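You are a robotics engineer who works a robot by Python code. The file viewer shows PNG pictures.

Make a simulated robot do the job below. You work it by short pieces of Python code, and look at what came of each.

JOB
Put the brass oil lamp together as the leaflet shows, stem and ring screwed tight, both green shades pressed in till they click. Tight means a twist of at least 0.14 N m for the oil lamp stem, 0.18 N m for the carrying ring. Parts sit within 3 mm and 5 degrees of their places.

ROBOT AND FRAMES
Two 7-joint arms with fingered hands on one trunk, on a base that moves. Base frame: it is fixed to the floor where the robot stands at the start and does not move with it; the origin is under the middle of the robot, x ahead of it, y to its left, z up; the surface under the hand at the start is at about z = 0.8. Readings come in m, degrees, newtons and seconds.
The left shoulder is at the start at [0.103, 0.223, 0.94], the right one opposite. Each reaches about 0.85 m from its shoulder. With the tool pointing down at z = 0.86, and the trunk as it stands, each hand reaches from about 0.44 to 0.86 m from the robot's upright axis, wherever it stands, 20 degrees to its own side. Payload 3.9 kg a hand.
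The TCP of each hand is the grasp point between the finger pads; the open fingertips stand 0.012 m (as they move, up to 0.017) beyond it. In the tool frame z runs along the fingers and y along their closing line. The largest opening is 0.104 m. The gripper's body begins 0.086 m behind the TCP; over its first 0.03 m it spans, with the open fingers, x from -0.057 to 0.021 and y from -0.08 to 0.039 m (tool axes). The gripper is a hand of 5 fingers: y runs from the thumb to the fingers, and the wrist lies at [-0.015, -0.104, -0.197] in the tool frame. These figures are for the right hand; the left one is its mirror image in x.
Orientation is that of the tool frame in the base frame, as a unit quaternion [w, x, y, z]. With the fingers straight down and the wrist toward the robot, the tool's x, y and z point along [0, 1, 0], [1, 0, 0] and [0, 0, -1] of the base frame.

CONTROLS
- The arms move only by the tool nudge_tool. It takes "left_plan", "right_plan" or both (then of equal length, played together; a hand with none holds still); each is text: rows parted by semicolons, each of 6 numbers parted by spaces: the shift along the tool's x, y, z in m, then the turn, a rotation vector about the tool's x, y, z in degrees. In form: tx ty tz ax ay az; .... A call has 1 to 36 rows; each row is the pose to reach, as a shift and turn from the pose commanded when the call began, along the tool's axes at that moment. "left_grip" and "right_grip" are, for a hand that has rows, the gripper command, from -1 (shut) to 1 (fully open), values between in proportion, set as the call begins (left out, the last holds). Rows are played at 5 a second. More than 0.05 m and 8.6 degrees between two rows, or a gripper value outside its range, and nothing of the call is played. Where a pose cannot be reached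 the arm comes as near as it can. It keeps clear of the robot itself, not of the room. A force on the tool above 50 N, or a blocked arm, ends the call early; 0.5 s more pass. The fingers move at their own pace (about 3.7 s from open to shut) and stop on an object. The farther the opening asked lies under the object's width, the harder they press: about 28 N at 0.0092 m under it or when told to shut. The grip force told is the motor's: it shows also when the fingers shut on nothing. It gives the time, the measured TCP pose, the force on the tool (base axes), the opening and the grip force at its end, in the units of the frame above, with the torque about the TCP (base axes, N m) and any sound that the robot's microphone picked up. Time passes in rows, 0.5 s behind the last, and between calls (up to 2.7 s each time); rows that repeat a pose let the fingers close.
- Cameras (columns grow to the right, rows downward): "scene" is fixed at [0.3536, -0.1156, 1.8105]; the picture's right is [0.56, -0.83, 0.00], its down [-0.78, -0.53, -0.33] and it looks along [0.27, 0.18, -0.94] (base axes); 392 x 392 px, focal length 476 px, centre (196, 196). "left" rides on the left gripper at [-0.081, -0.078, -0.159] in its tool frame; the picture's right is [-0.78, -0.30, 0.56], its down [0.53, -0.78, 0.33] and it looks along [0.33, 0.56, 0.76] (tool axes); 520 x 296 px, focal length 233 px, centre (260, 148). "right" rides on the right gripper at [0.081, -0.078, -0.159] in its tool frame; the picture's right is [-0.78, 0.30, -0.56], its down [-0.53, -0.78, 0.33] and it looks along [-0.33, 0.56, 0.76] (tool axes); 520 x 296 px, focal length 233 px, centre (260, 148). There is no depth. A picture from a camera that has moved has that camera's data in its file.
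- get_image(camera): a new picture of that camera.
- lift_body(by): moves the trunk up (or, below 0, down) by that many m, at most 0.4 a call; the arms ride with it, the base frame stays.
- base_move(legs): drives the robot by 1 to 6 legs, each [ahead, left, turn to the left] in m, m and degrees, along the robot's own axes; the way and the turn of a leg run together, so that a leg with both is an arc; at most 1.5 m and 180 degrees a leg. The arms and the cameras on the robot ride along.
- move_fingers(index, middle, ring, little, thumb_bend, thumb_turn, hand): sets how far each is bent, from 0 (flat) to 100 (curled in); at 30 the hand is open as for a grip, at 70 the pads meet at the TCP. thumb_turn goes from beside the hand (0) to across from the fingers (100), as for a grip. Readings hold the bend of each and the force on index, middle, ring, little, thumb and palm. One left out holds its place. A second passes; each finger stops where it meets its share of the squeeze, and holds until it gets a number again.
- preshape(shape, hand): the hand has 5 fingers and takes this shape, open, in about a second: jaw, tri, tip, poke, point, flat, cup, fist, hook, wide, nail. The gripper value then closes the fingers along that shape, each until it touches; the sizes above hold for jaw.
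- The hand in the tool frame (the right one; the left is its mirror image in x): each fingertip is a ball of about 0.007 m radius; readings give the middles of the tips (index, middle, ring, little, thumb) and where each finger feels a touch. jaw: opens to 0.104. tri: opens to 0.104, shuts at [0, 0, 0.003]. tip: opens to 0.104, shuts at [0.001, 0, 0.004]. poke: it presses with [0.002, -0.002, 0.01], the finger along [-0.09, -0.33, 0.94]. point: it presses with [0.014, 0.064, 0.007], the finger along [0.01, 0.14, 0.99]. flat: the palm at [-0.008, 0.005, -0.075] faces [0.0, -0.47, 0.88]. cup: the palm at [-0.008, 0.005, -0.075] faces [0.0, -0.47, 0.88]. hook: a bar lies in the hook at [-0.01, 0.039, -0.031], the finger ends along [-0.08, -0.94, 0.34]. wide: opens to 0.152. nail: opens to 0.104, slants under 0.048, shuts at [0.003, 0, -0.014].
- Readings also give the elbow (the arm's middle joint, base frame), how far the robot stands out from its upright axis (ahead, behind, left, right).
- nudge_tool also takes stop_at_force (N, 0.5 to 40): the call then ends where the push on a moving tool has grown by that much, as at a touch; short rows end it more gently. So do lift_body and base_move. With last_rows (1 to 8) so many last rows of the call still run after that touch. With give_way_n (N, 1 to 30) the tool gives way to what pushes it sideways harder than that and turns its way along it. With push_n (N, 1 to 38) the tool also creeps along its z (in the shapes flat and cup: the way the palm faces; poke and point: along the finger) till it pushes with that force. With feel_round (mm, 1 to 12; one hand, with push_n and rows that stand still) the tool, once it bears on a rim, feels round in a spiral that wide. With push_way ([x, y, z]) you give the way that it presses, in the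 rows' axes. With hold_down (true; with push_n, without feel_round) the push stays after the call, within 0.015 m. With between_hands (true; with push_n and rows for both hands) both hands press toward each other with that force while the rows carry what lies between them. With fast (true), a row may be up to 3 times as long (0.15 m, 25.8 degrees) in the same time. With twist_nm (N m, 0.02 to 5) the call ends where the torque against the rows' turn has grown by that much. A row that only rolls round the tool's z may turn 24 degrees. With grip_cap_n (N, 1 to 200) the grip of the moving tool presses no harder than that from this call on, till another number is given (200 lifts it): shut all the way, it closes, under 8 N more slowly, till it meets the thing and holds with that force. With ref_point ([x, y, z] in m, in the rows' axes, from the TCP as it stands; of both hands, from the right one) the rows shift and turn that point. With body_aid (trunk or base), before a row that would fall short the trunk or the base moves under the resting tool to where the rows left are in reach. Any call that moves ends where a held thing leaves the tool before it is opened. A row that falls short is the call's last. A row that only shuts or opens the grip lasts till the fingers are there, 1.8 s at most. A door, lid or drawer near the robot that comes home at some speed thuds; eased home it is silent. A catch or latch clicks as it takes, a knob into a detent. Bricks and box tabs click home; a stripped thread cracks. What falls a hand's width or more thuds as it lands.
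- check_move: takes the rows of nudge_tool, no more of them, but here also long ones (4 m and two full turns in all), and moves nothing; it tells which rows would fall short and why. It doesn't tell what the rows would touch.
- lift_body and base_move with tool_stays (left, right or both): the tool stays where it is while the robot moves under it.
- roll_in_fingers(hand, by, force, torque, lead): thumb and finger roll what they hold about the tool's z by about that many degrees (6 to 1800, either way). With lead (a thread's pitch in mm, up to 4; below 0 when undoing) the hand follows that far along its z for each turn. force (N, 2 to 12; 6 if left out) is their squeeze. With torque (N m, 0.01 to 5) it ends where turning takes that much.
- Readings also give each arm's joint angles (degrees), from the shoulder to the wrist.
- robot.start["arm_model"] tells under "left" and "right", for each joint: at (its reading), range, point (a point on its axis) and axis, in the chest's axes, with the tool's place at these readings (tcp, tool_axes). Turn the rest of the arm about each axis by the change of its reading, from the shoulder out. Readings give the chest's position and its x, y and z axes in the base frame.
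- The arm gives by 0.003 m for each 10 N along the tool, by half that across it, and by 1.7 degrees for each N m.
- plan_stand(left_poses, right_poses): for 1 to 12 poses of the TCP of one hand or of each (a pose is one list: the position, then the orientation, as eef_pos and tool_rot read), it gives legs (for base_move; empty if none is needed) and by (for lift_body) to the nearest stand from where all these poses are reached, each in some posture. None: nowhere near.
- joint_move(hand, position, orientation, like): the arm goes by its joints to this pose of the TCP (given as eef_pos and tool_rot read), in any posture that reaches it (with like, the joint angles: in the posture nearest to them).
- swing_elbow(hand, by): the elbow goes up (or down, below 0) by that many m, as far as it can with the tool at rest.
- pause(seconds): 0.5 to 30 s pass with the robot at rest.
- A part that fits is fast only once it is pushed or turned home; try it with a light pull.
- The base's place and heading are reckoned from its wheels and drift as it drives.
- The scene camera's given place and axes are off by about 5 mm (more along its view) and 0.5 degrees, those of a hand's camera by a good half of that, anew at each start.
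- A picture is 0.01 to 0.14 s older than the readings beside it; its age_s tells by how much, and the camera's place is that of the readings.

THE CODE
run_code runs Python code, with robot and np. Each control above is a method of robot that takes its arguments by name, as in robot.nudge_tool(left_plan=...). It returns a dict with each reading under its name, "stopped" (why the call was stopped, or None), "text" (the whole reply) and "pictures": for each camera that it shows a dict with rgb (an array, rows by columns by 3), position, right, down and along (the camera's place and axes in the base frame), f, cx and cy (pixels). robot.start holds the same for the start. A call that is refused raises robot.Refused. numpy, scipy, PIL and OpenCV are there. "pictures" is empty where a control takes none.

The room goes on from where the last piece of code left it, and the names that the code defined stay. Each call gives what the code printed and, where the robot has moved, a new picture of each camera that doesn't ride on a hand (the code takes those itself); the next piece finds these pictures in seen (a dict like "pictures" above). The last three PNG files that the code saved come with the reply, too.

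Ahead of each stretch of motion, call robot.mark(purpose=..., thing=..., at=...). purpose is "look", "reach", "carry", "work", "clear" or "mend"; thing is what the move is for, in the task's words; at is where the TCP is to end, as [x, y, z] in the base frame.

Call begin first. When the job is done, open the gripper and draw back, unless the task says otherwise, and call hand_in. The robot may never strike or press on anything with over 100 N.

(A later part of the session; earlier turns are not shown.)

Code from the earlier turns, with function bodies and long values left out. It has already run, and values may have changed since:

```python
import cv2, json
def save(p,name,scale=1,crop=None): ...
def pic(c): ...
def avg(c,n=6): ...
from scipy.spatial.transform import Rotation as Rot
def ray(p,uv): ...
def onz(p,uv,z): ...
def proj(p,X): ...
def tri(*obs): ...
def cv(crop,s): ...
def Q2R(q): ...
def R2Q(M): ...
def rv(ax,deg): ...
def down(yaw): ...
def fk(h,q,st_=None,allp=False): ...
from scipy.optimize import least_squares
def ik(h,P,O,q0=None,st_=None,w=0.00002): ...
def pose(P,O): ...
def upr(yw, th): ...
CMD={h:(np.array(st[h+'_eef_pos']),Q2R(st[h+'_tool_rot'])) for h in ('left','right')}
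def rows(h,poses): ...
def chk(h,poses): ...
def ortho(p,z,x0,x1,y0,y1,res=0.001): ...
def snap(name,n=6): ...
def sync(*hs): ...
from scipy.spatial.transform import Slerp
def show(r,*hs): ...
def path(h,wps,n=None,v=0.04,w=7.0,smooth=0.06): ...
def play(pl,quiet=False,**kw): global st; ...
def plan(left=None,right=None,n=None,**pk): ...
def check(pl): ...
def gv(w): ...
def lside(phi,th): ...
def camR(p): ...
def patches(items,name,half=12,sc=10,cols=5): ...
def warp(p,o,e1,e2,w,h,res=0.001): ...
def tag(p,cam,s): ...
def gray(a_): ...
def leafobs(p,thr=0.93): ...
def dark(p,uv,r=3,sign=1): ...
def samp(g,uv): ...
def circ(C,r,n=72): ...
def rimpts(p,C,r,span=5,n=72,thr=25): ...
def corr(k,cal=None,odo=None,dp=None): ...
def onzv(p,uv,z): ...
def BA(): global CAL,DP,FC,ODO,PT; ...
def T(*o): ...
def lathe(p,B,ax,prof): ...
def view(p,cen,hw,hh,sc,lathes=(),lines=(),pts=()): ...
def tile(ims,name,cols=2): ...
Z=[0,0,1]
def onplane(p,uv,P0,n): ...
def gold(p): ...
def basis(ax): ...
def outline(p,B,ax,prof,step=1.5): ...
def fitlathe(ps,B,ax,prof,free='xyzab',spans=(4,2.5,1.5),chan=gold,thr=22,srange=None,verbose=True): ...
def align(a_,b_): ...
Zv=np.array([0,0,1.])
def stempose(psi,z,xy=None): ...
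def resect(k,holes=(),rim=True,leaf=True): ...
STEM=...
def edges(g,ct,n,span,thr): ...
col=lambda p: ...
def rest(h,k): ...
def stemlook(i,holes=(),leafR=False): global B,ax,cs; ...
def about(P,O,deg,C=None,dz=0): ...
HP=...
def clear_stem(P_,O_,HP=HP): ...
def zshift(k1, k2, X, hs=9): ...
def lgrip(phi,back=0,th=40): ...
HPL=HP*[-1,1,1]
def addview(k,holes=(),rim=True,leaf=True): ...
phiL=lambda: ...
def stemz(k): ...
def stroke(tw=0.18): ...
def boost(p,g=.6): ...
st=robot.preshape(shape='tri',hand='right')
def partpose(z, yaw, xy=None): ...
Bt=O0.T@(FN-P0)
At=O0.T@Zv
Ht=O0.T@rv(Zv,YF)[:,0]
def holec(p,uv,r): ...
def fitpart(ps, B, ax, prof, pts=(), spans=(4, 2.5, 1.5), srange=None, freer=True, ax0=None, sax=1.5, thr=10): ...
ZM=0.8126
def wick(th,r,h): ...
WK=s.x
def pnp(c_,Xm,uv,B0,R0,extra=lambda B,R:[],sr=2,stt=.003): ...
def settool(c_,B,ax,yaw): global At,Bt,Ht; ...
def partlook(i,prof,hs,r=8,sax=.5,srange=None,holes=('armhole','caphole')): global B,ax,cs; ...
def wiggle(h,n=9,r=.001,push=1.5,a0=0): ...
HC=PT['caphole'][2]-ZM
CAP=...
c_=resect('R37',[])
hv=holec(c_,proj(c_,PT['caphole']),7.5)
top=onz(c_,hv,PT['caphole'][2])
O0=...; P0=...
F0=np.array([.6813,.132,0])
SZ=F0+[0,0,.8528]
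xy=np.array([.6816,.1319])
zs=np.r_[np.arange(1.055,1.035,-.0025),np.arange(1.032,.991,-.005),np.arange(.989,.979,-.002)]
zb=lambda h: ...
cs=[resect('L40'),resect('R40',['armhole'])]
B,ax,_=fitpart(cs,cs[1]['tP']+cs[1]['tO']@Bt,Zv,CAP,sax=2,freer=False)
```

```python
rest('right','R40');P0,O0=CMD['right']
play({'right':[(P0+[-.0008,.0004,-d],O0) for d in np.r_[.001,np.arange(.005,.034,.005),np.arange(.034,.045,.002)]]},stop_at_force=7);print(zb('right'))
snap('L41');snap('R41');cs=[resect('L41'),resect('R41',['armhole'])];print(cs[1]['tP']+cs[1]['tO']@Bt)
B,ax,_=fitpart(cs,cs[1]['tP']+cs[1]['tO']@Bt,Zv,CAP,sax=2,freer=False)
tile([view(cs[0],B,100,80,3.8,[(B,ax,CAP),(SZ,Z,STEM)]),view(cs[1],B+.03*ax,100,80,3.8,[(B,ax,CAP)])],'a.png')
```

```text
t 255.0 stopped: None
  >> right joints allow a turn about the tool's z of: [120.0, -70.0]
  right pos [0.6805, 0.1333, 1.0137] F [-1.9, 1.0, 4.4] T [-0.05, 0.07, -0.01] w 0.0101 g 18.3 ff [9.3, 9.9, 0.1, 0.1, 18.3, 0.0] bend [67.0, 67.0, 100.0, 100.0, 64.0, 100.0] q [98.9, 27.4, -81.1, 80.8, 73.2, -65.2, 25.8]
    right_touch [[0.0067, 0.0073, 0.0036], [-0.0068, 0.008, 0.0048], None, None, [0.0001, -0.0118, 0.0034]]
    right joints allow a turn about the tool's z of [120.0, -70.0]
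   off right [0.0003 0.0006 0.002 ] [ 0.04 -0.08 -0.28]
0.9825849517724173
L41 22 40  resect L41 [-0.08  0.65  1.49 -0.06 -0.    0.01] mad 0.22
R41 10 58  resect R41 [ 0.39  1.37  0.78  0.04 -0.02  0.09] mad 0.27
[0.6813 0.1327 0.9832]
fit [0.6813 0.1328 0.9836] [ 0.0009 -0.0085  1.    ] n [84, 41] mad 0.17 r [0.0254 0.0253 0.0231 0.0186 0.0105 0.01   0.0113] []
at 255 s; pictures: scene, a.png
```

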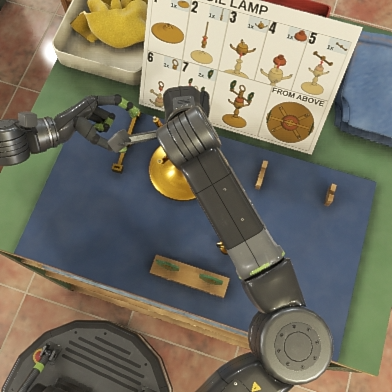

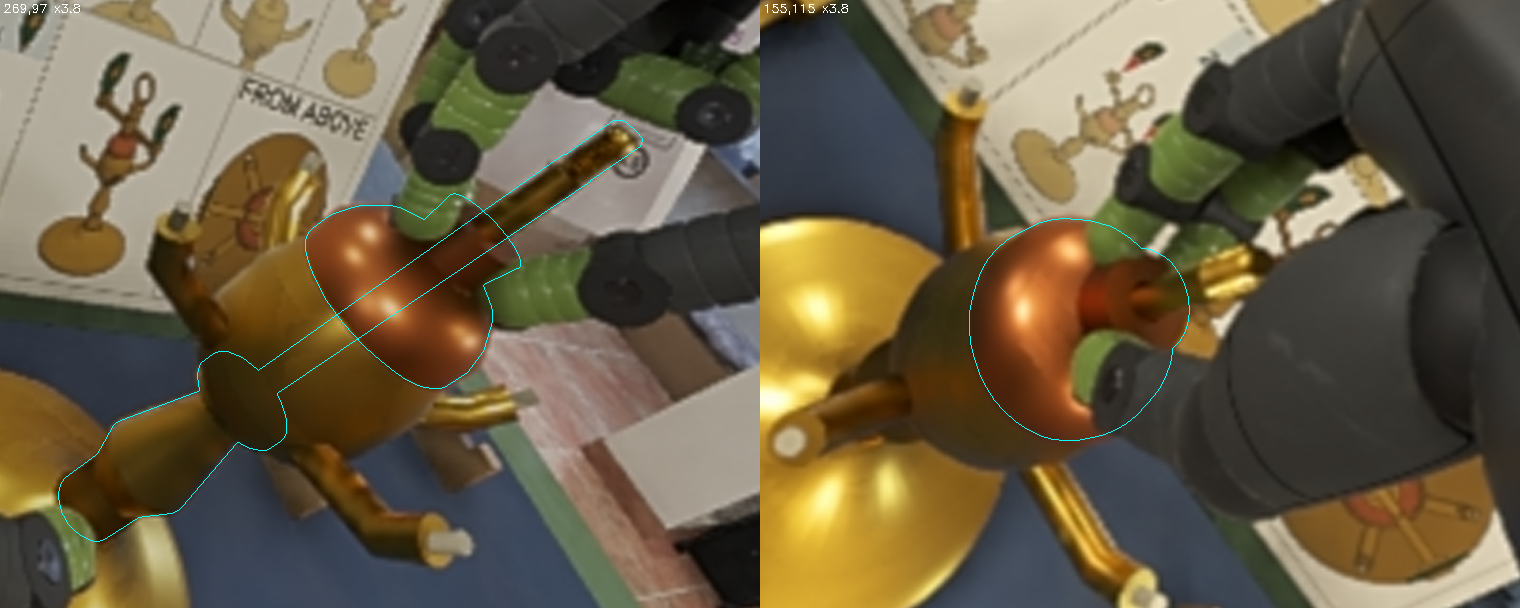

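```python
rest('right','R41');rest('left','L41');P0,O0=CMD['right']
ORw=down(48)@rv([1,0,0],-32);PRw=np.array([.655,-.01,1.02])
AH=PT['armhole'];dA=PT['slotA']-PT['slotB'];YA=np.degrees(np.arctan2(dA[1],dA[0]));print(YA,np.linalg.norm(dA))
OA=down(YA-90);PA=np.r_[AH[:2],.829]
robot.mark(purpose='clear',thing='copper cap',at=PRw.tolist())
play({'right':[(P0+[0,0,.001],O0)]},right_grip=gv(.04))
pl=plan(right=[(P0+[0,0,.045],O0),(P0+[0,-.025,.065],O0),(PRw+[.01,.03,.04],down(46)@rv([1,0,0],-22)),(PRw,ORw)],left=[(PA+[-.015,.01,.085],Slerp([0,1],Rot.from_matrix([CMD['left'][1],OA]))(.6).as_matrix()),(PA+[0,0,.045],OA)],n=17,smooth=.04)
SPT=F0+wick(-5,.064,.975);SPT=np.r_[SPT,[F0+rv(Zv,-5)@[.064,0,.975]]]
HL=np.r_[HPL,[[0,.055,-.035],[0,.045,-.08],[0,-.05,-.04],[-.081,-.078,-.159]]]
print([round(np.linalg.norm((p[0]+HL@p[1].T)[:,None]-SPT,axis=2).min(),3) for p in pl['left']])
print([round(clear_stem(*p,HP[:7]),3) for p in pl['right']])
robot.mark(purpose='reach',thing='cross arm for the shades',at=PA.tolist())
if check(pl):
    play(pl,left_grip=gv(.044))
    snap('R42');snap('L42');snap('S42');cs=[resect('L42',['armhole']),resect('R42',['armhole']),corr('S42')]
    tile([view(cs[0],AH,130,80,3,pts=[AH,PT['slotA'],PT['slotB']]),view(cs[1],F0+[0,0,1.0],130,80,3,[(SZ,Z,STEM)])],'a.png')
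```

```text
19.54811482575586 0.14042056344434628
t 255.7 stopped: None
  >> right joints allow a turn about the tool's z of: [120.0, -70.0]
  right pos [0.6798, 0.1329, 1.0122] F [-0.5, -0.7, 1.3] T [-0.02, 0.0, -0.01] w 0.0142 g 0.0 ff [0.2, 0.8, 0.0, 0.0, 1.4, 0.0] bend [65.0, 65.0, 100.0, 100.0, 63.0, 100.0] q [98.9, 27.4, -81.1, 80.7, 73.1, -65.2, 25.8]
    right_touch [None, [-0.0051, 0.0091, 0.011], None, None, [-0.0001, -0.0145, 0.0068]]
    right joints allow a turn about the tool's z of [120.0, -70.0]
   off right [-0.0008 -0.0009 -0.0041] [-0.01  0.02 -0.14]
[np.float64(0.051), np.float64(0.052), np.float64(0.054), np.float64(0.056), np.float64(0.06), np.float64(0.064), np.float64(0.068), np.float64(0.073), np.float64(0.079), np.float64(0.076), np.float64(0.069), np.float64(0.064), np.float64(0.062), np.float64(0.052), np.float64(0.046), np.float64(0.044), np.float64(0.043)]
[np.float64(0.012), np.float64(0.015), np.float64(0.022), np.float64(0.023), np.float64(0.018), np.float64(0.017), np.float64(0.018), np.float64(0.023), np.float64(0.033), np.float64(0.045), np.float64(0.058), np.float64(0.071), np.float64(0.081), np.float64(0.09), np.float64(0.097), np.float64(0.101), np.float64(0.103)]
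17 rows: every row is in reach
t 260.6 stopped: None
  >> left joints allow a turn about the tool's z of: [10.0, -40.0]
  >> right joints allow a turn about the tool's z of: [0.0, 0.0]
  left pos [0.6655, 0.2736, 0.8716] F [-0.1, 0.6, 0.3] T [0.0, -0.01, 0.02] w 0.0444 g 0.0 ff [0.1, 0.0, 0.0, 0.1, 0.0, 0.1] bend [53.0, 53.0, 95.0, 96.0, 52.0, 100.0] q [103.0, 13.9, -127.1, 45.7, -21.0, 55.5, 106.3]
    left joints allow a turn about the tool's z of [10.0, -40.0]
  right pos [0.6541, -0.0107, 1.015] F [-0.2, -0.3, -0.8] T [-0.01, 0.03, 0.02] w 0.0405 g 0.0 ff [0.1, 0.0, 0.1, 0.1, 0.1, 0.0] bend [54.0, 54.0, 95.0, 96.0, 54.0, 100.0] q [80.9, 65.3, -71.3, 107.6, 79.6, -28.5, 7.2]
    right joints allow a turn about the tool's z of [0.0, 0.0]
   off left [ 0.0004 -0.0019 -0.0024] [0.11 0.02 0.15]
   off right [-0.0009 -0.0007 -0.005 ] [ 0.27  0.07 -0.27]
L42 11 45  resect L42 [ 0.16  2.05 -0.35  0.17  0.15 -0.  ] mad 0.20
R42 8 66  resect R42 [-0.29 -0.26 -0.55 -0.07  0.    0.11] mad 0.22
at 261 s; pictures: scene, a.png
```

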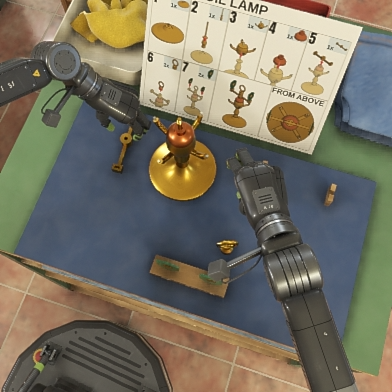

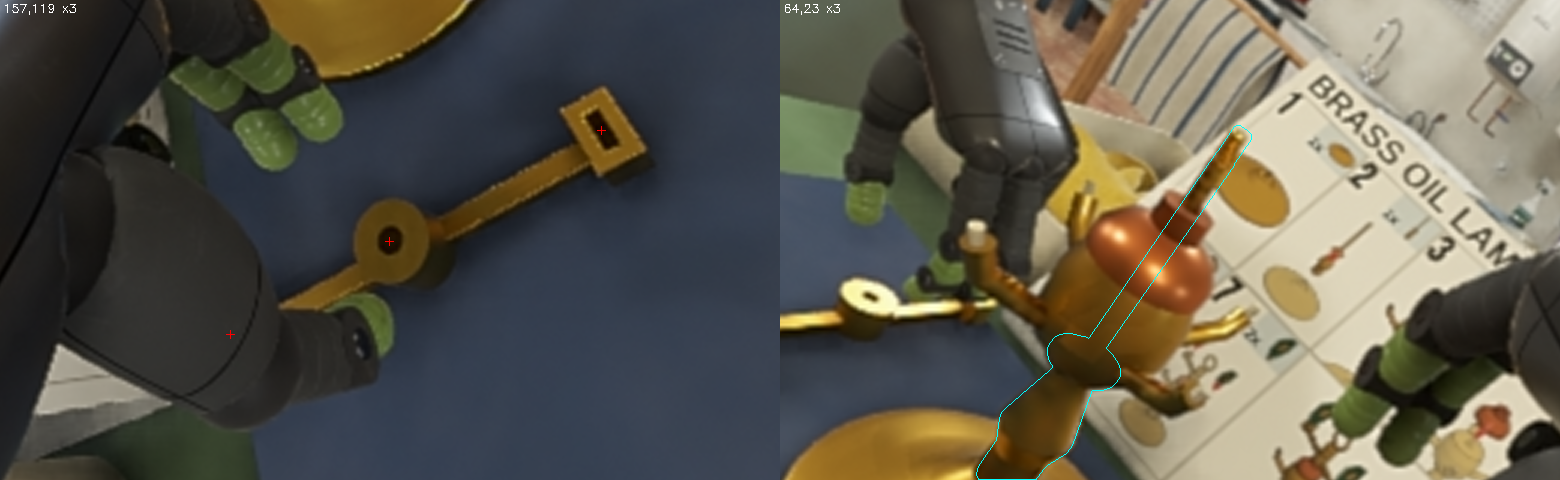

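```python
rest('left','L42');rest('right','R42');print(st['left_elbow'])
Pt=F0+[0,0,1.085]
for yw in (-50,):
    pl=plan(left=[(PA,OA),(PA+[-.01,.01,.12],OA),(Pt+[-.02,.1,.0],down(yw-5)),(Pt,down(yw)),(Pt-[0,0,.055],down(yw))],n=30,smooth=.02);check(pl)
q=None
for p in pl['left'][::3]: q,e=ik('left',*p,q);print(p[0],q.round(),round(e,4),fk('left',q,allp=True)[2][3])
```

```text
[0.3555, 0.431, 1.1543]
30 rows: every row is in reach
[0.666  0.2755 0.8719] [ 102.   13. -127.   44.  -21.   56.  106.] 0.0 [0.3576 0.427  1.1519]
[0.6655 0.2755 0.8493] [ 100.   13. -127.   43.  -21.   55.  104.] 0.0 [0.3593 0.4252 1.1376]
[0.6626 0.278  0.8584] [ 101.   14. -127.   45.  -21.   55.  105.] 0.0 [0.3566 0.4309 1.1454]
[0.6576 0.2829 0.9181] [ 108.   16. -127.   49.  -21.   58.  108.] 0.0 [0.3467 0.4412 1.1836]
[0.6563 0.2749 0.9759] [ 115.   16. -128.   52.  -21.   59.  115.] 0.0 [0.3372 0.4401 1.2195]
[0.6589 0.253  1.0317] [ 122.   14. -130.   53.  -20.   58.  126.] 0.0 [0.3287 0.4258 1.2549]
[0.6622 0.2277 1.0827] [ 127.   10. -131.   52.  -19.   58.  135.] 0.0 [0.3223 0.4027 1.2828]
[0.6736 0.1704 1.085 ] [ 126.    2. -132.   47.  -19.   56.  142.] 0.0 [0.3341 0.3594 1.2815]
[0.6813 0.1321 1.0678] [ 125.   -3. -133.   45.  -19.   53.  146.] 0.0 [0.343  0.331  1.2714]
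[0.6813 0.132  1.0361] [ 123.   -2. -133.   48.  -20.   49.  146.] 0.0 [0.3468 0.3366 1.2629]
at 261 s; pictures: scene
```

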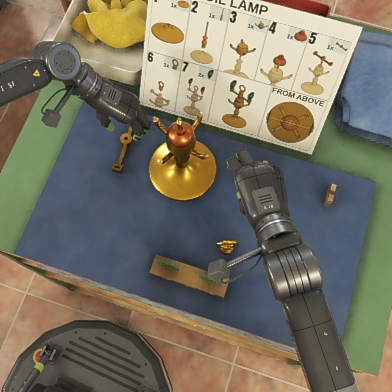

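```python
play(plan(left=[(PA+[0,0,.001],OA)],n=5))
play({'left':[CMD['left']]*7},left_grip=-1,grip_cap_n=20);print(st['left_fingertips'])
snap('L43');snap('R43');cs=[resect('L43',[]),resect('R43',[])]
HUB=[(0,.0138),(.0222,.0138)]
def wicks(yaw,z=.934): return F0+[0,0,z]+np.array([rv(Zv,yaw+a_)@[WK[1],0,WK[2]+.05] for a_ in (45,135,225,315)])
tile([view(cs[0],AH+[-.02,0,0],110,70,3.5,pts=[AH,PT['slotA'],PT['slotB']]),view(corr('S42'),F0+[0,0,.98],55,35,7,pts=wicks(40)),view(corr('R41'),F0+[0,0,.98],110,70,3.5,pts=wicks(40)),view(cs[1],F0+[0,0,.98],77,49,5,[(F0+[0,0,.984],Z,CAP)],pts=wicks(40))],'a.png')
```

```text
t 262.0 stopped: None
  >> left joints allow a turn about the tool's z of: [10.0, -40.0]
  left pos [0.6648, 0.2749, 0.8297] F [-0.2, -0.1, 0.0] T [0.03, 0.0, 0.01] w 0.0444 g 0.1 ff [0.1, 0.0, 0.0, 0.0, 0.1, 0.0] bend [53.0, 53.0, 95.0, 96.0, 52.0, 100.0] q [98.0, 12.9, -126.4, 42.6, -21.4, 54.3, 103.2]
    left joints allow a turn about the tool's z of [10.0, -40.0]
   off left [-0.0003 -0.0006 -0.0003] [ 0.09  0.13 -0.21]
t 264.8 stopped: None
  >> left joints allow a turn about the tool's z of: [10.0, -40.0]
  left pos [0.6649, 0.275, 0.8297] F [1.0, -0.4, -0.2] T [0.0, -0.02, 0.01] w 0.0176 g 17.2 ff [7.9, 7.1, 0.0, 0.0, 14.6, 0.0] bend [64.0, 65.0, 100.0, 100.0, 61.0, 100.0] q [98.0, 12.9, -126.4, 42.6, -21.4, 54.2, 103.2]
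    left_mean force [0.11, -0.17, 0.05]
    left_touch [[-0.0078, 0.0112, 0.0037], [0.0073, 0.0104, 0.0043], None, None, [-0.0004, -0.0133, 0.002]]
    left joints allow a turn about the tool's z of [10.0, -40.0]
   off left [-0.0002 -0.0005 -0.0003] [ 0.09  0.13 -0.21]
[[-0.0093, 0.0146, 0.0033], [0.0095, 0.0136, 0.0033], [0.0261, -0.0052, -0.0649], [0.037, -0.0063, -0.07], [-0.0001, -0.0182, 0.0034]]
L43 7 52  resect L43 [ 0.61  1.54  0.66  0.18 -0.03  0.19] mad 0.32
R43 8 66  resect R43 [-0.22 -0.07 -0.44 -0.04  0.03  0.12] mad 0.32
at 265 s; pictures: scene, a.png
```

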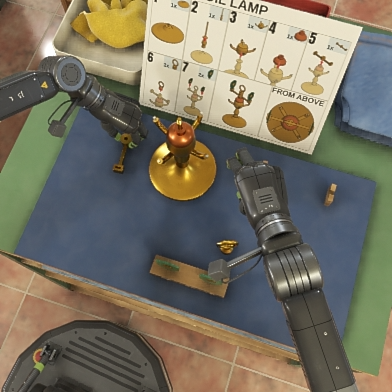

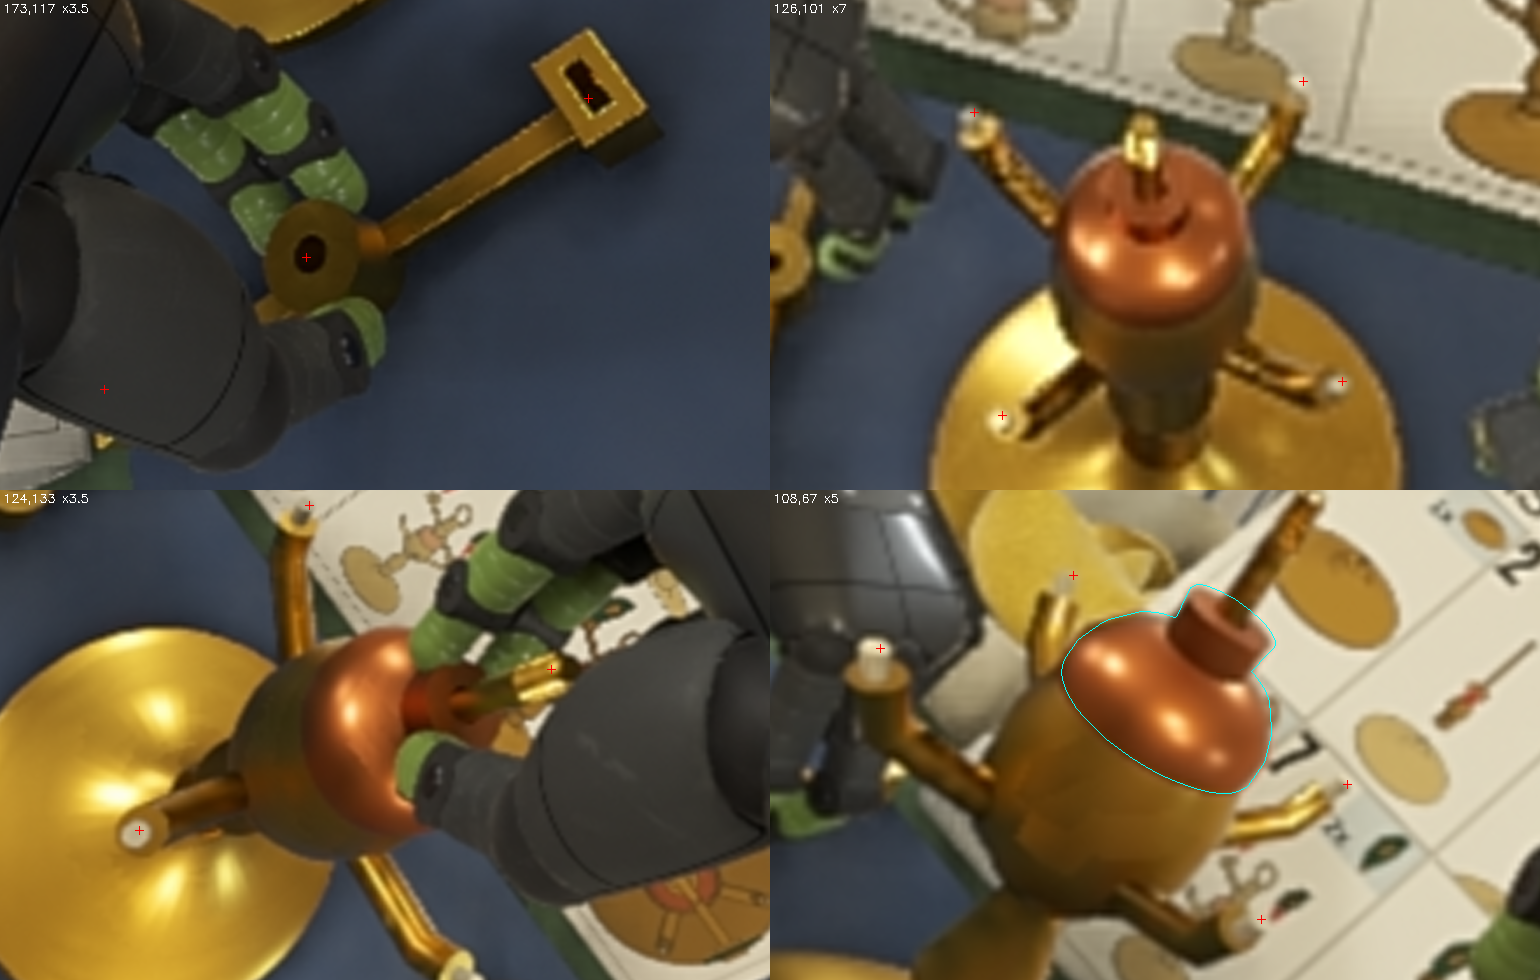

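```python
c_=cs[0];hv=holec(c_,(173+310/3.5,117+254/3.5),7.5);top=onz(c_,hv,AH[2]);sB=onz(c_,(173+587/3.5,117+85/3.5),.8307);ya=np.degrees(np.arctan2(*(top-sB)[1::-1]));print(top,sB,ya)
HH=AH[2]-ZM;settool(c_,top-[0,0,HH],Zv,ya);rest('left','L43');P0,O0=CMD['left'];P1,O1=partpose(1.062,40)
robot.mark(purpose='carry',thing='cross arm for the shades',at=partpose(1.016,40)[0].tolist())
pl=plan(left=[(P0+[-.004,.012,.07],O0),(P0+[-.004,.005,.21],O0),(P1+[-.005,.05,.008],O1),(P1,O1)],n=16,smooth=.05)
if check(pl):
    play(pl)
    snap('L44');snap('R44');snap('S44');cs=[resect('L44',[]),resect('R44',[]),corr('S44')]
    def armpts(B,Rm): return B+np.array([[0,0,HH],[-.0702,0,.0181],[.0702,0,.0181]])@Rm.T
    def box(B,Rm,c0,hx,hy,z):
        return B+(np.array([[-hx,-hy,z],[hx,-hy,z],[hx,hy,z],[-hx,hy,z],[-hx,-hy,z]])+[c0,0,0])@Rm.T
    def armlines(B,Rm): return [box(B,Rm,s_*.0702,.0073,.0112,z) for s_ in (-1,1) for z in (0,.0181)]
    c_=cs[0];B=c_['tP']+c_['tO']@Bt;ax=c_['tO']@At;hx=c_['tO']@Ht;Rm=np.stack([hx,np.cross(ax,hx),ax],1);print(B)
    tile([view(c2,B+d,110,70,3.5,[(B,ax,HUB),(SZ,Z,STEM)],lines=armlines(B,Rm),pts=armpts(B,Rm)) for c2,d in zip(cs[:2],([-.02,0,0],[0,0,0]))],'a.png')
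```

```text
[0.664  0.2749 0.8348] [0.5987 0.2492 0.8307] 21.51359252039705
16 rows: every row is in reach
t 269.2 stopped: None
  >> left joints allow a turn about the tool's z of: [10.0, -20.0]
  left pos [0.681, 0.1315, 1.079] F [-0.3, 0.6, -2.0] T [0.03, 0.01, -0.02] w 0.0168 g 20.0 ff [10.9, 9.8, 0.0, 0.1, 18.1, 0.0] bend [64.0, 65.0, 100.0, 100.0, 61.0, 100.0] q [122.1, -1.0, -123.0, 42.6, -28.7, 57.7, 147.7]
    left_touch [[-0.0069, 0.0116, 0.0043], [0.0058, 0.0102, 0.0042], None, None, [-0.0008, -0.0136, 0.0029]]
    left joints allow a turn about the tool's z of [10.0, -20.0]
   off left [-0.0009 -0.0013 -0.0009] [-0.42  0.04 -0.2 ]
L44 1 54  resect L44 [-0.42  0.82  0.04  0.03  0.03  0.03] mad 0.21
R44 8 66  resect R44 [-0.27 -0.11 -0.51 -0.05  0.01  0.12] mad 0.27
[0.6796 0.1311 1.0632]
at 269 s; pictures: scene, a.png
```

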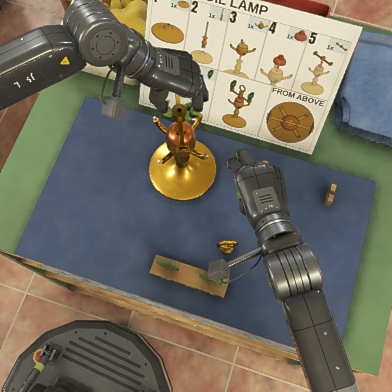

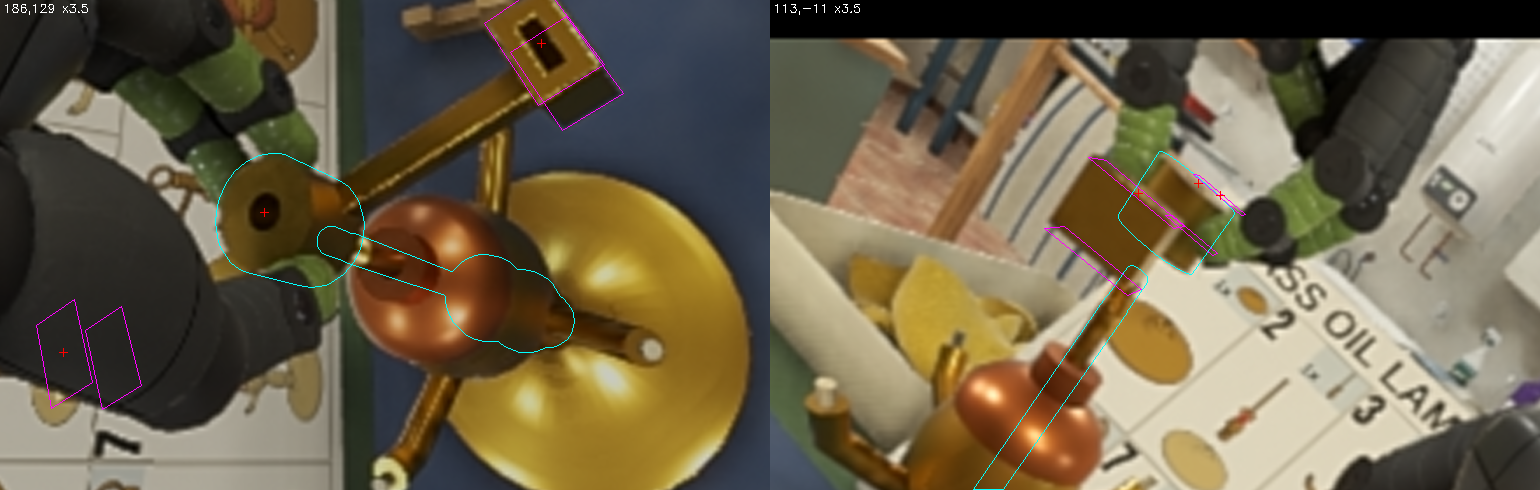

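```python
hv=holec(cs[0],proj(cs[0],B+HH*ax),7.5)
B2,ax2,HUB2=fitpart(cs[:2],B,ax,HUB,[(cs[0],HH,hv)],sax=.4,spans=(2,1.5,1.5))
Bc,_=fitlathe(cs[:2],F0+[0,0,.984],Z,CAP,free='xyz',spans=(2,1.5),chan=col,thr=10)
Bs,_=fitlathe(cs[1:],SZ,Z,STEM,free='xy',spans=(2,1.5),chan=col,thr=10,srange=[[(.168,.198)],[(.17,.198)]])
tile([view(c2,B2+d,48,40,8,[(B2,ax2,HUB2),(SZ,Z,STEM),(F0+[0,0,.984],Z,CAP)],pts=armpts(B2,Rm)) for c2,d in zip(cs[:2],([0,0,-.01],[0,0,-.005]))],'a.png')
```

```text
fit [0.6797 0.131  1.063 ] [0.0019 0.0069 1.    ] n [57, 22] mad 0.04 r [0.0128 0.0129] [array([-0.01, -0.01])]
fit [0.6812 0.1322 0.9832] [0. 0. 1.] n [52, 75] mad 0.21
fit [0.6834 0.1344 0.8528] [0. 0. 1.] n [26, 8] mad 0.23
at 269 s; pictures: a.png
```

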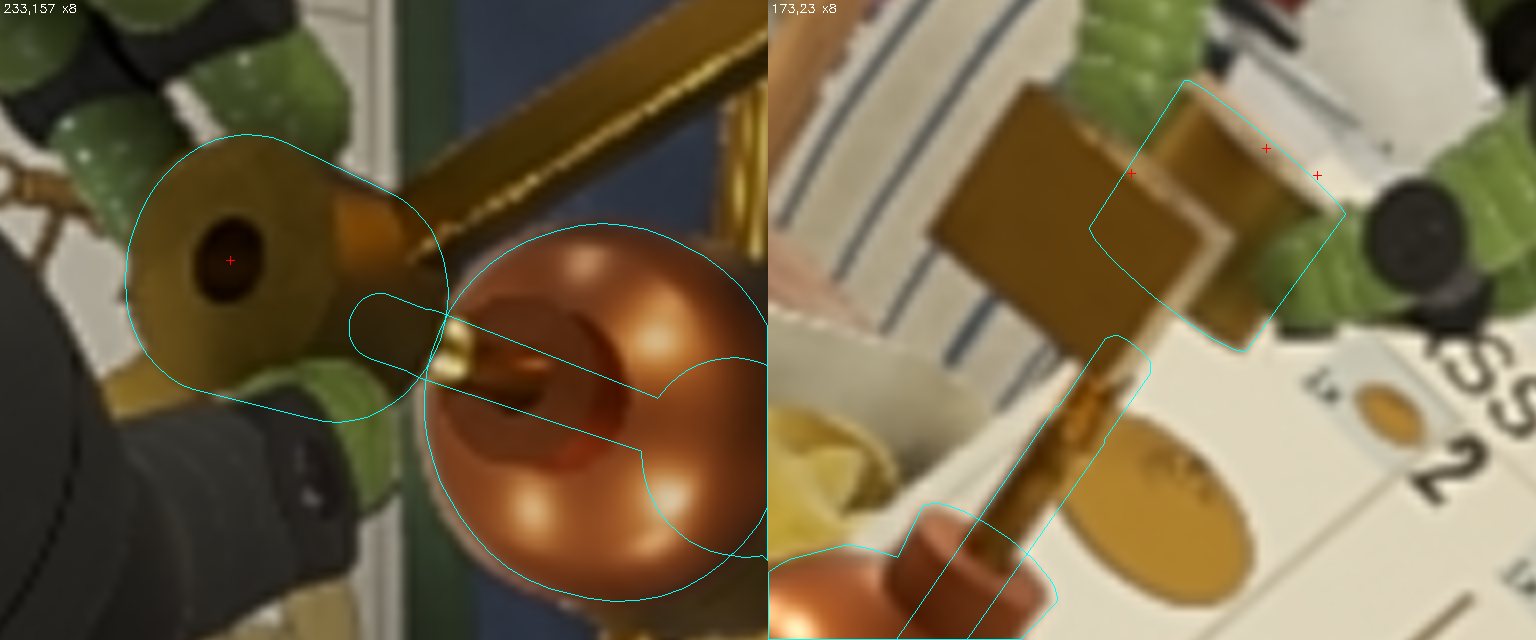

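```python
HUB=HUB2;settool(cs[0],B2,ax2,np.degrees(np.arctan2(hx[1],hx[0])));rest('left','L44');xy=np.array([.6814,.1322])
zs=np.r_[1.061,1.058,np.arange(1.055,1.035,-.0025),np.arange(1.032,1.021,-.005),np.arange(1.02,1.011,-.002)];print(len(zs))
play({'left':[partpose(z,40,xy) for z in zs]},stop_at_force=5);print(zb('left'))
def armlook(i):
    global cs,B,ax,Rm,hx
    snap('L%d'%i);snap('R%d'%i);cs=[resect('L%d'%i,[]),resect('R%d'%i,[])]
    c_=cs[0];B=c_['tP']+c_['tO']@Bt;ax=c_['tO']@At;hx=c_['tO']@Ht;Rm=np.stack([hx,np.cross(ax,hx),ax],1);print(B,ax,np.degrees(np.arctan2(hx[1],hx[0])))
    tile([view(c2,B+d,110,70,3.5,[(B,ax,HUB),(SZ,Z,STEM)],lines=armlines(B,Rm),pts=armpts(B,Rm)) for c2,d in zip(cs[:2],([-.02,0,0],[0,0,0]))],'a.png')
armlook(45)
```

```text
19
t 271.2 stopped: stopped in row 8 (left hand): the force on the tool changed by as much as was asked; the commanded pose now lies on the row's line, as far along as the tool got
  >> left joints allow a turn about the tool's z of: [10.0, -20.0]
  >> stopped in row 8 (left hand): the force on the tool changed by as much as was asked; the commanded pose now lies on the row's line, as far along as the tool got
  left pos [0.6821, 0.1334, 1.0672] F [0.3, -0.8, -0.7] T [0.03, -0.02, 0.03] w 0.0172 g 19.9 ff [10.9, 9.2, 0.0, 0.0, 18.9, 0.0] bend [64.0, 66.0, 100.0, 100.0, 61.0, 100.0] q [120.6, -0.2, -120.7, 43.7, -32.6, 56.7, 148.7]
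    left_touch [[-0.0068, 0.0108, 0.0035], [0.0073, 0.01, 0.0037], None, None, [-0.0011, -0.0134, 0.003]]
    left joints allow a turn about the tool's z of [10.0, -20.0]
   off left [0.0001 0.0003 0.0371] [-0.   -0.23 -0.06]
1.050069590392142
L45 1 53  resect L45 [ 0.25  0.21  1.42  0.   -0.03  0.04] mad 0.24
R45 8 66  resect R45 [-0.26 -0.11 -0.49 -0.05  0.01  0.12] mad 0.26
[0.6819 0.133  1.0512] [-0.0053  0.0019  1.    ] 39.89972164574916
at 271 s; pictures: scene, a.png
```

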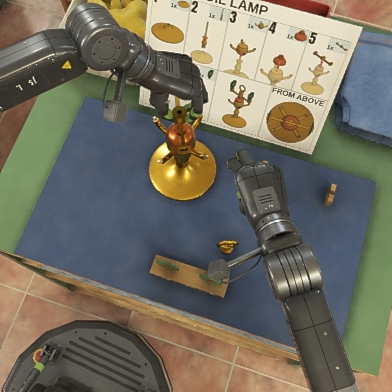

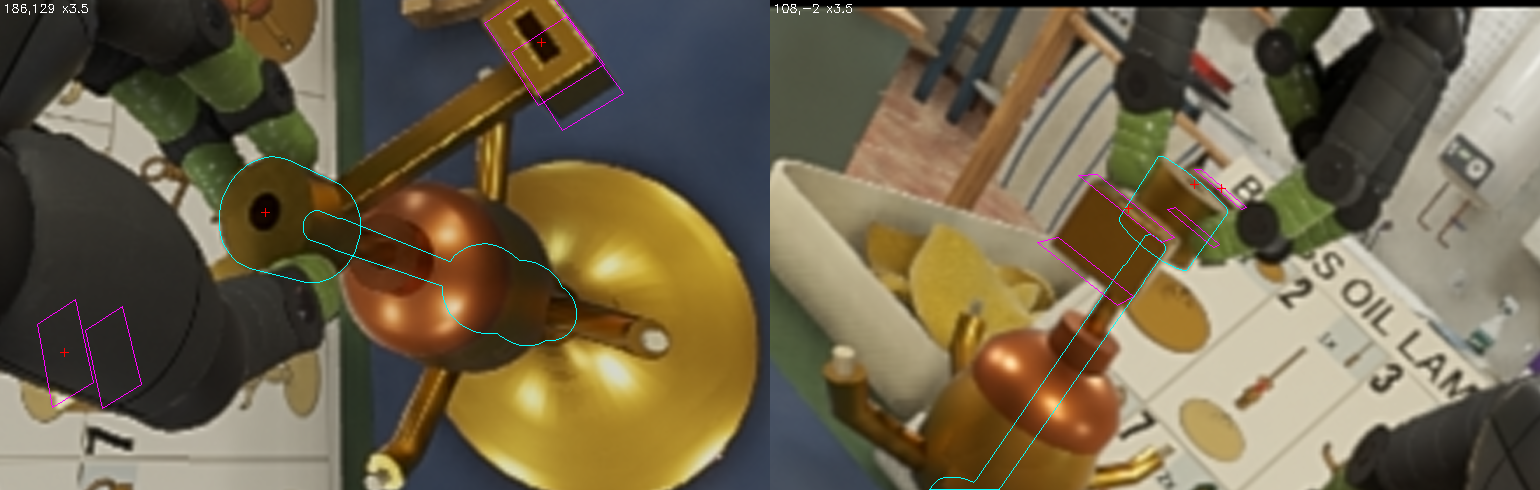

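```python
rest('left','L45');xy=np.array([.6812,.1320])
zs=np.r_[1.0517,1.051,np.arange(1.05,1.035,-.002),np.arange(1.032,1.021,-.005),np.arange(1.02,1.011,-.002)];print(len(zs))
play({'left':[partpose(z,40,xy) for z in zs]},stop_at_force=5);print(zb('left'))
armlook(46)
```

```text
18
t 275.3 stopped: stopped in row 18 (left hand): the force on the tool changed by as much as was asked; the commanded pose now lies on the row's line, as far along as the tool got
  >> left joints allow a turn about the tool's z of: [20.0, -20.0]
  >> stopped in row 18 (left hand): the force on the tool changed by as much as was asked; the commanded pose now lies on the row's line, as far along as the tool got
  left pos [0.6815, 0.132, 1.0313] F [-1.6, 1.5, 0.6] T [0.0, -0.02, 0.02] w 0.0165 g 19.7 ff [12.1, 9.6, 0.0, 0.1, 19.2, 0.1] bend [65.0, 65.0, 100.0, 100.0, 62.0, 100.0] q [118.6, 0.5, -122.0, 47.4, -34.0, 52.2, 149.9]
    left_touch [[-0.0066, 0.0102, 0.0042], [0.0045, 0.0101, 0.0042], None, None, [0.0003, -0.014, 0.0033]]
    left joints allow a turn about the tool's z of [20.0, -20.0]
   off left [-0.0003 -0.0009  0.0012] [0.39 0.03 0.31]
1.0141662806468763
L46 4 53  resect L46 [0.17 0.68 1.81 0.07 0.07 0.06] mad 0.30
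R46 8 66  resect R46 [-0.19 -0.1  -0.64 -0.05  0.03  0.12] mad 0.25
[0.6816 0.1319 1.0154] [ 0.0019 -0.005   1.    ] 40.39581404040936
at 275 s; pictures: scene, a.png
```

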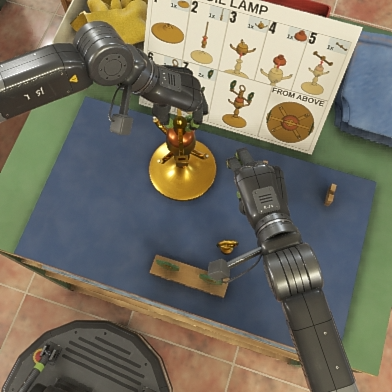

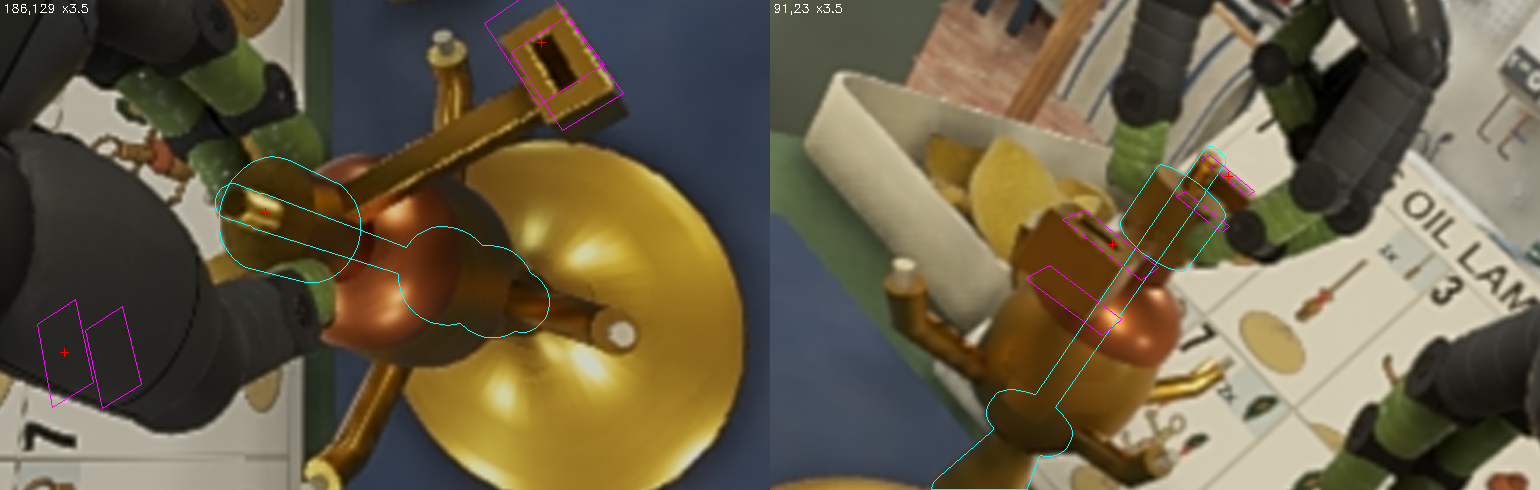

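```python
hd=lambda X:float(np.degrees(np.arctan2(X[1]-F0[1],X[0]-F0[0])))
sB=onz(cs[0],(186+560/3.5,129+62/3.5),1.0335);print(sB,hd(sB)+180,np.linalg.norm((sB-F0)[:2]))
t_=tri((cs[0],(186+560/3.5,129+62/3.5)),(cs[1],(91+(1094-770)/3.5,23+230/3.5)));print(t_,hd(t_[0])+180)
for uv in ((186+621/3.5,129+334/3.5),(186+443/3.5,129+38/3.5)): w_=onz(cs[0],uv,.979);print(hd(w_),np.linalg.norm((w_-F0)[:2]))
w_=tri((cs[0],(186+621/3.5,129+334/3.5)),(cs[1],(91+(905-770)/3.5,23+263/3.5)));print(w_,hd(w_[0]))
dy=(hd(w_[0])-135)-(hd(t_[0])+180);print(dy)
rest('left','L46');P0,O0=CMD['left']
if 2<abs(dy)<10:
    play({'left':[about(P0+[-.0003,.0003,0],O0,dy*f_) for f_ in (.3,.7,1)]})
    armlook(47)
```

```text
[0.6237 0.0902 1.0335] 35.95860397455607 0.07118871846649256
(array([0.6239, 0.0901, 1.0336]), array([0.0003, 0.0003])) 36.14051254760915
174.97739192038821 0.06505110060969631
-94.67137142117257 0.065231127495918
(array([0.6159, 0.1378, 0.9816]), array([0.0001, 0.0001])) 174.93842073727092
3.7979081896617686
t 276.5 stopped: None
  >> left joints allow a turn about the tool's z of: [20.0, -20.0]
  left pos [0.6807, 0.1318, 1.0308] F [0.1, 0.0, 0.6] T [-0.04, 0.0, 0.0] w 0.0161 g 19.8 ff [12.9, 9.6, 0.0, 0.1, 18.7, 0.0] bend [64.0, 65.0, 100.0, 100.0, 61.0, 100.0] q [120.2, 0.9, -123.9, 50.3, -34.6, 49.5, 154.6]
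    left_touch [[-0.0075, 0.011, 0.0044], [0.0046, 0.0098, 0.0049], None, None, [-0.0006, -0.0135, 0.0025]]
    left joints allow a turn about the tool's z of [20.0, -20.0]
   off left [-0.0011 -0.0012 -0.0028] [-0.03 -0.02 -0.33]
L47 7 54  resect L47 [1.07 0.57 0.6  0.08 0.04 0.14] mad 0.23
R47 8 67  resect R47 [-0.28  0.   -0.53 -0.04  0.01  0.11] mad 0.28
[0.6804 0.1316 1.0156] [ 0.0023 -0.0082  1.    ] 43.89200802590241
at 276 s; pictures: scene, a.png
```

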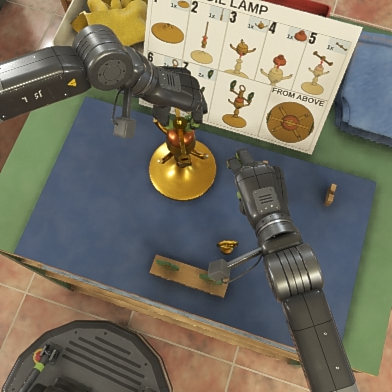

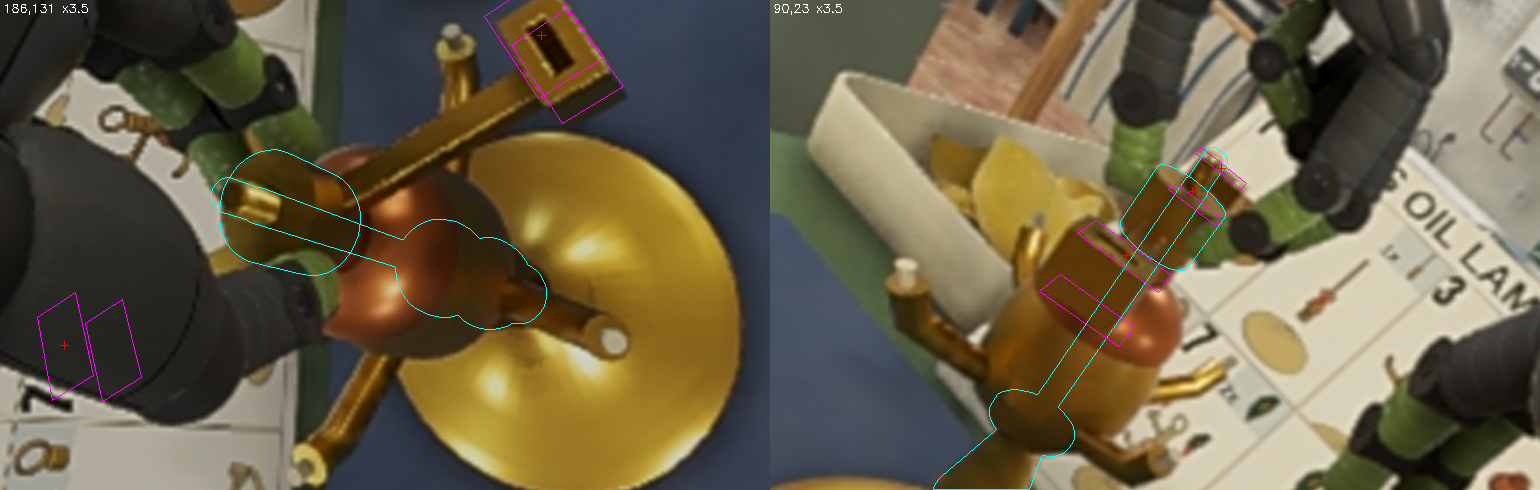

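```python
snap('S47')
def torus(B,Rm,hc,Rr,n=48):
    t=np.linspace(0,2*np.pi,n);return B+np.stack([Rr*np.cos(t),0*t,hc+Rr*np.sin(t)],1)@Rm.T
def ringmask(c_,B,Rm,par,o,W,H,sc=5):
    rb,hb,hk,hc,Rr,rt=par;m=np.zeros((H*sc,W*sc),np.uint8);f_=lambda uv:np.round(((uv-o)*sc-.5)*8).astype(np.int32)
    cs_=lathe(c_,B,Rm[:,2],[(0,rb),(hb,rb),(hk,.006)])
    for a_,b_ in zip(cs_,cs_[1:]): cv2.fillConvexPoly(m,cv2.convexHull(f_(np.r_[a_,b_])),255,cv2.LINE_AA,3)
    t=np.linspace(0,2*np.pi,33);u_=np.linspace(0,2*np.pi,12,endpoint=False)
    ring=[proj(c_,B+np.stack([(Rr+rt*np.cos(u_))*np.cos(a_),rt*np.sin(u_),hc+(Rr+rt*np.cos(u_))*np.sin(a_)],1)@Rm.T) for a_ in t]
    for a_,b_ in zip(ring,ring[1:]): cv2.fillConvexPoly(m,cv2.convexHull(f_(np.r_[a_,b_])),255,cv2.LINE_AA,3)
    return cv2.GaussianBlur(cv2.resize(m.astype(np.float32)/255,(W,H),interpolation=cv2.INTER_AREA),(0,0),.8)
RB=np.array([.5807,-.0475,ZM]);views=[]
for k,hw in (('R27',30),('L24',36),('R0',18),('S47',16),('R1',20)):
    c_=corr(k);o=np.round(proj(c_,RB+[0,0,.031])-hw).astype(int);a_=c_['rgb'][o[1]:o[1]+2*hw,o[0]:o[0]+2*hw];g=np.clip(((a_[...,0]-a_[...,2])/(a_[...,0]+a_[...,2]+5)+.12)/.3,0,1)
    views.append((c_,o,2*hw,cv2.GaussianBlur(g.astype(np.float32),(0,0),.6)))
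def f(v): return np.concatenate([(ringmask(c_,RB+[(v[0]-100)*1e-3,(v[1]-100)*1e-3,0],rv(Zv,(v[2]-100)*3-37),(v[3:]-100)*1e-3,o,W,W)-g).ravel() for c_,o,W,g in views])
s=least_squares(f,100+np.array([0,0,0,12,16,22,41,17.5,3.5]),diff_step=2e-3,max_nfev=30);v=s.x-100;RB=RB+[v[0]*1e-3,v[1]*1e-3,0];YR=v[2]*3-37;RPAR=v[3:]*1e-3;print(RB,YR,RPAR,np.sqrt((s.fun**2).mean()))
RING=[(0,RPAR[0]),(RPAR[1],RPAR[0]),(RPAR[2],.006)]
tile([view(c_,RB+[0,0,.031],W/2,W/2,400/W,[(RB,Z,RING)],lines=[torus(RB,rv(Zv,YR),RPAR[3],RPAR[4])]) for c_,o,W,g in views[:4]],'a.png',4)
```

```text
[ 0.5818 -0.0469  0.8126] -52.69815082638121 [0.0128 0.0206 0.0011 0.0443 0.0187 0.0042] 0.08977605
at 276 s; pictures: a.png
```

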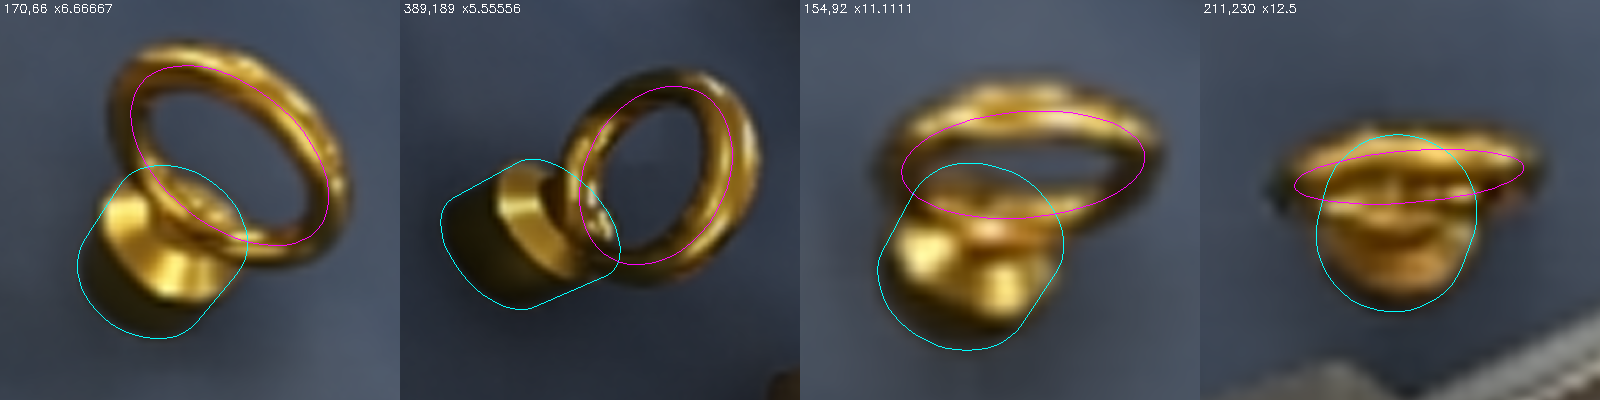

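```python
RING=[(0,.0126),(.017,.0126),(.021,.008)];HCr,RRr=.0458,.0198
for ty in (0,20):
    q=None;out=[]
    for yw in list(range(40,161,15)):
        q,e=ik('right',F0+[0,0,1.055],down(yw)@rv([0,1,0],ty),q);out.append((yw,q.round(),round(e,4)))
    q=None
    for yw in list(range(25,-100,-15)):
        q,e=ik('right',F0+[0,0,1.055],down(yw)@rv([0,1,0],ty),q);out.append((yw,q.round(),round(e,4)))
    for o in sorted(out,key=lambda x:x[0]): print(ty,*o)
tile([view(c_,RB+[0,0,.031],W/2,W/2,400/W,[(RB,Z,RING)],lines=[torus(RB,rv(Zv,YR),HCr,RRr),circ(RB+[0,0,.017],.0126)]) for c_,o,W,g in views[:4]],'a.png',4)
```

```text
0 -95 [ 111.  -21. -144.    7.  119. -115.  120.] 0.0273
0 -80 [ 108.  -21.  -93.    7.   63. -114.  107.] 0.01
0 -65 [ 109.  -10.  -93.   30.   65. -113.  105.] 0.0
0 -50 [ 110.   -1.  -92.   48.   65. -109.  101.] 0.0
0 -35 [ 110.    5.  -91.   59.   65. -103.   93.] 0.0
0 -20 [110.  11. -90.  67.  65. -95.  83.] 0.0
0 -5 [109.  16. -88.  73.  66. -88.  71.] 0.0
0 10 [108.  20. -86.  75.  69. -80.  57.] 0.0
0 25 [106.  23. -84.  75.  74. -74.  40.] 0.0
0 40 [104.  24. -81.  73.  82. -70.  20.] 0.0
0 55 [102.  23. -77.  67.  90. -70.  -1.] 0.0
0 70 [100.  21. -73.  59.  98. -75. -22.] 0.0
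0 85 [100.  16. -69.  47. 103. -82. -42.] 0.0
0 100 [102.   7. -67.  28. 107. -93. -64.] 0.0
0 115 [ 105.   -2.  -67.    7.  107. -102.  -87.] 0.0112
0 130 [ 105.   -3.  -67.    7.  106. -107.  -99.] 0.0284
0 145 [ 106.   -4.  -69.    7.  105. -112. -112.] 0.0438
0 160 [ 108.   -6.  -99.    7.  130. -115. -127.] 0.0565
20 -95 [ 111.  -13. -104.   31.   76. -115.  144.] 0.0
20 -80 [ 108.   -2.  -91.   52.   62. -115.  140.] 0.0
20 -65 [ 108.    6.  -89.   65.   60. -110.  133.] 0.0
20 -50 [ 108.   12.  -89.   75.   59. -102.  123.] 0.0
20 -35 [107.  18. -87.  81.  59. -93. 112.] 0.0
20 -20 [106.  24. -86.  85.  61. -83.  98.] 0.0
20 -5 [104.  28. -84.  85.  66. -74.  81.] 0.0
20 10 [102.  30. -81.  81.  75. -67.  61.] 0.0
20 25 [101.  29. -78.  75.  86. -65.  39.] 0.0
20 40 [ 99.  26. -74.  65.  97. -68.  15.] 0.0
20 55 [ 98.  20. -70.  51. 104. -76.  -8.] 0.0
20 70 [100.  11. -67.  30. 109. -88. -31.] 0.0
20 85 [104.   0. -66.   7. 109. -98. -53.] 0.0145
20 100 [ 104.   -1.  -66.    7.  109. -103.  -64.] 0.0362
20 115 [ 104.   -2.  -68.    7.  108. -108.  -76.] 0.0557
20 130 [ 105.   -4.  -71.    7.  107. -113.  -89.] 0.072
20 145 [ 109.   -7. -129.    8.  158. -115. -106.] 0.0838
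20 160 [ 112.  -10. -143.   13.  164. -115. -122.] 0.0908
at 276 s; pictures: a.png
```

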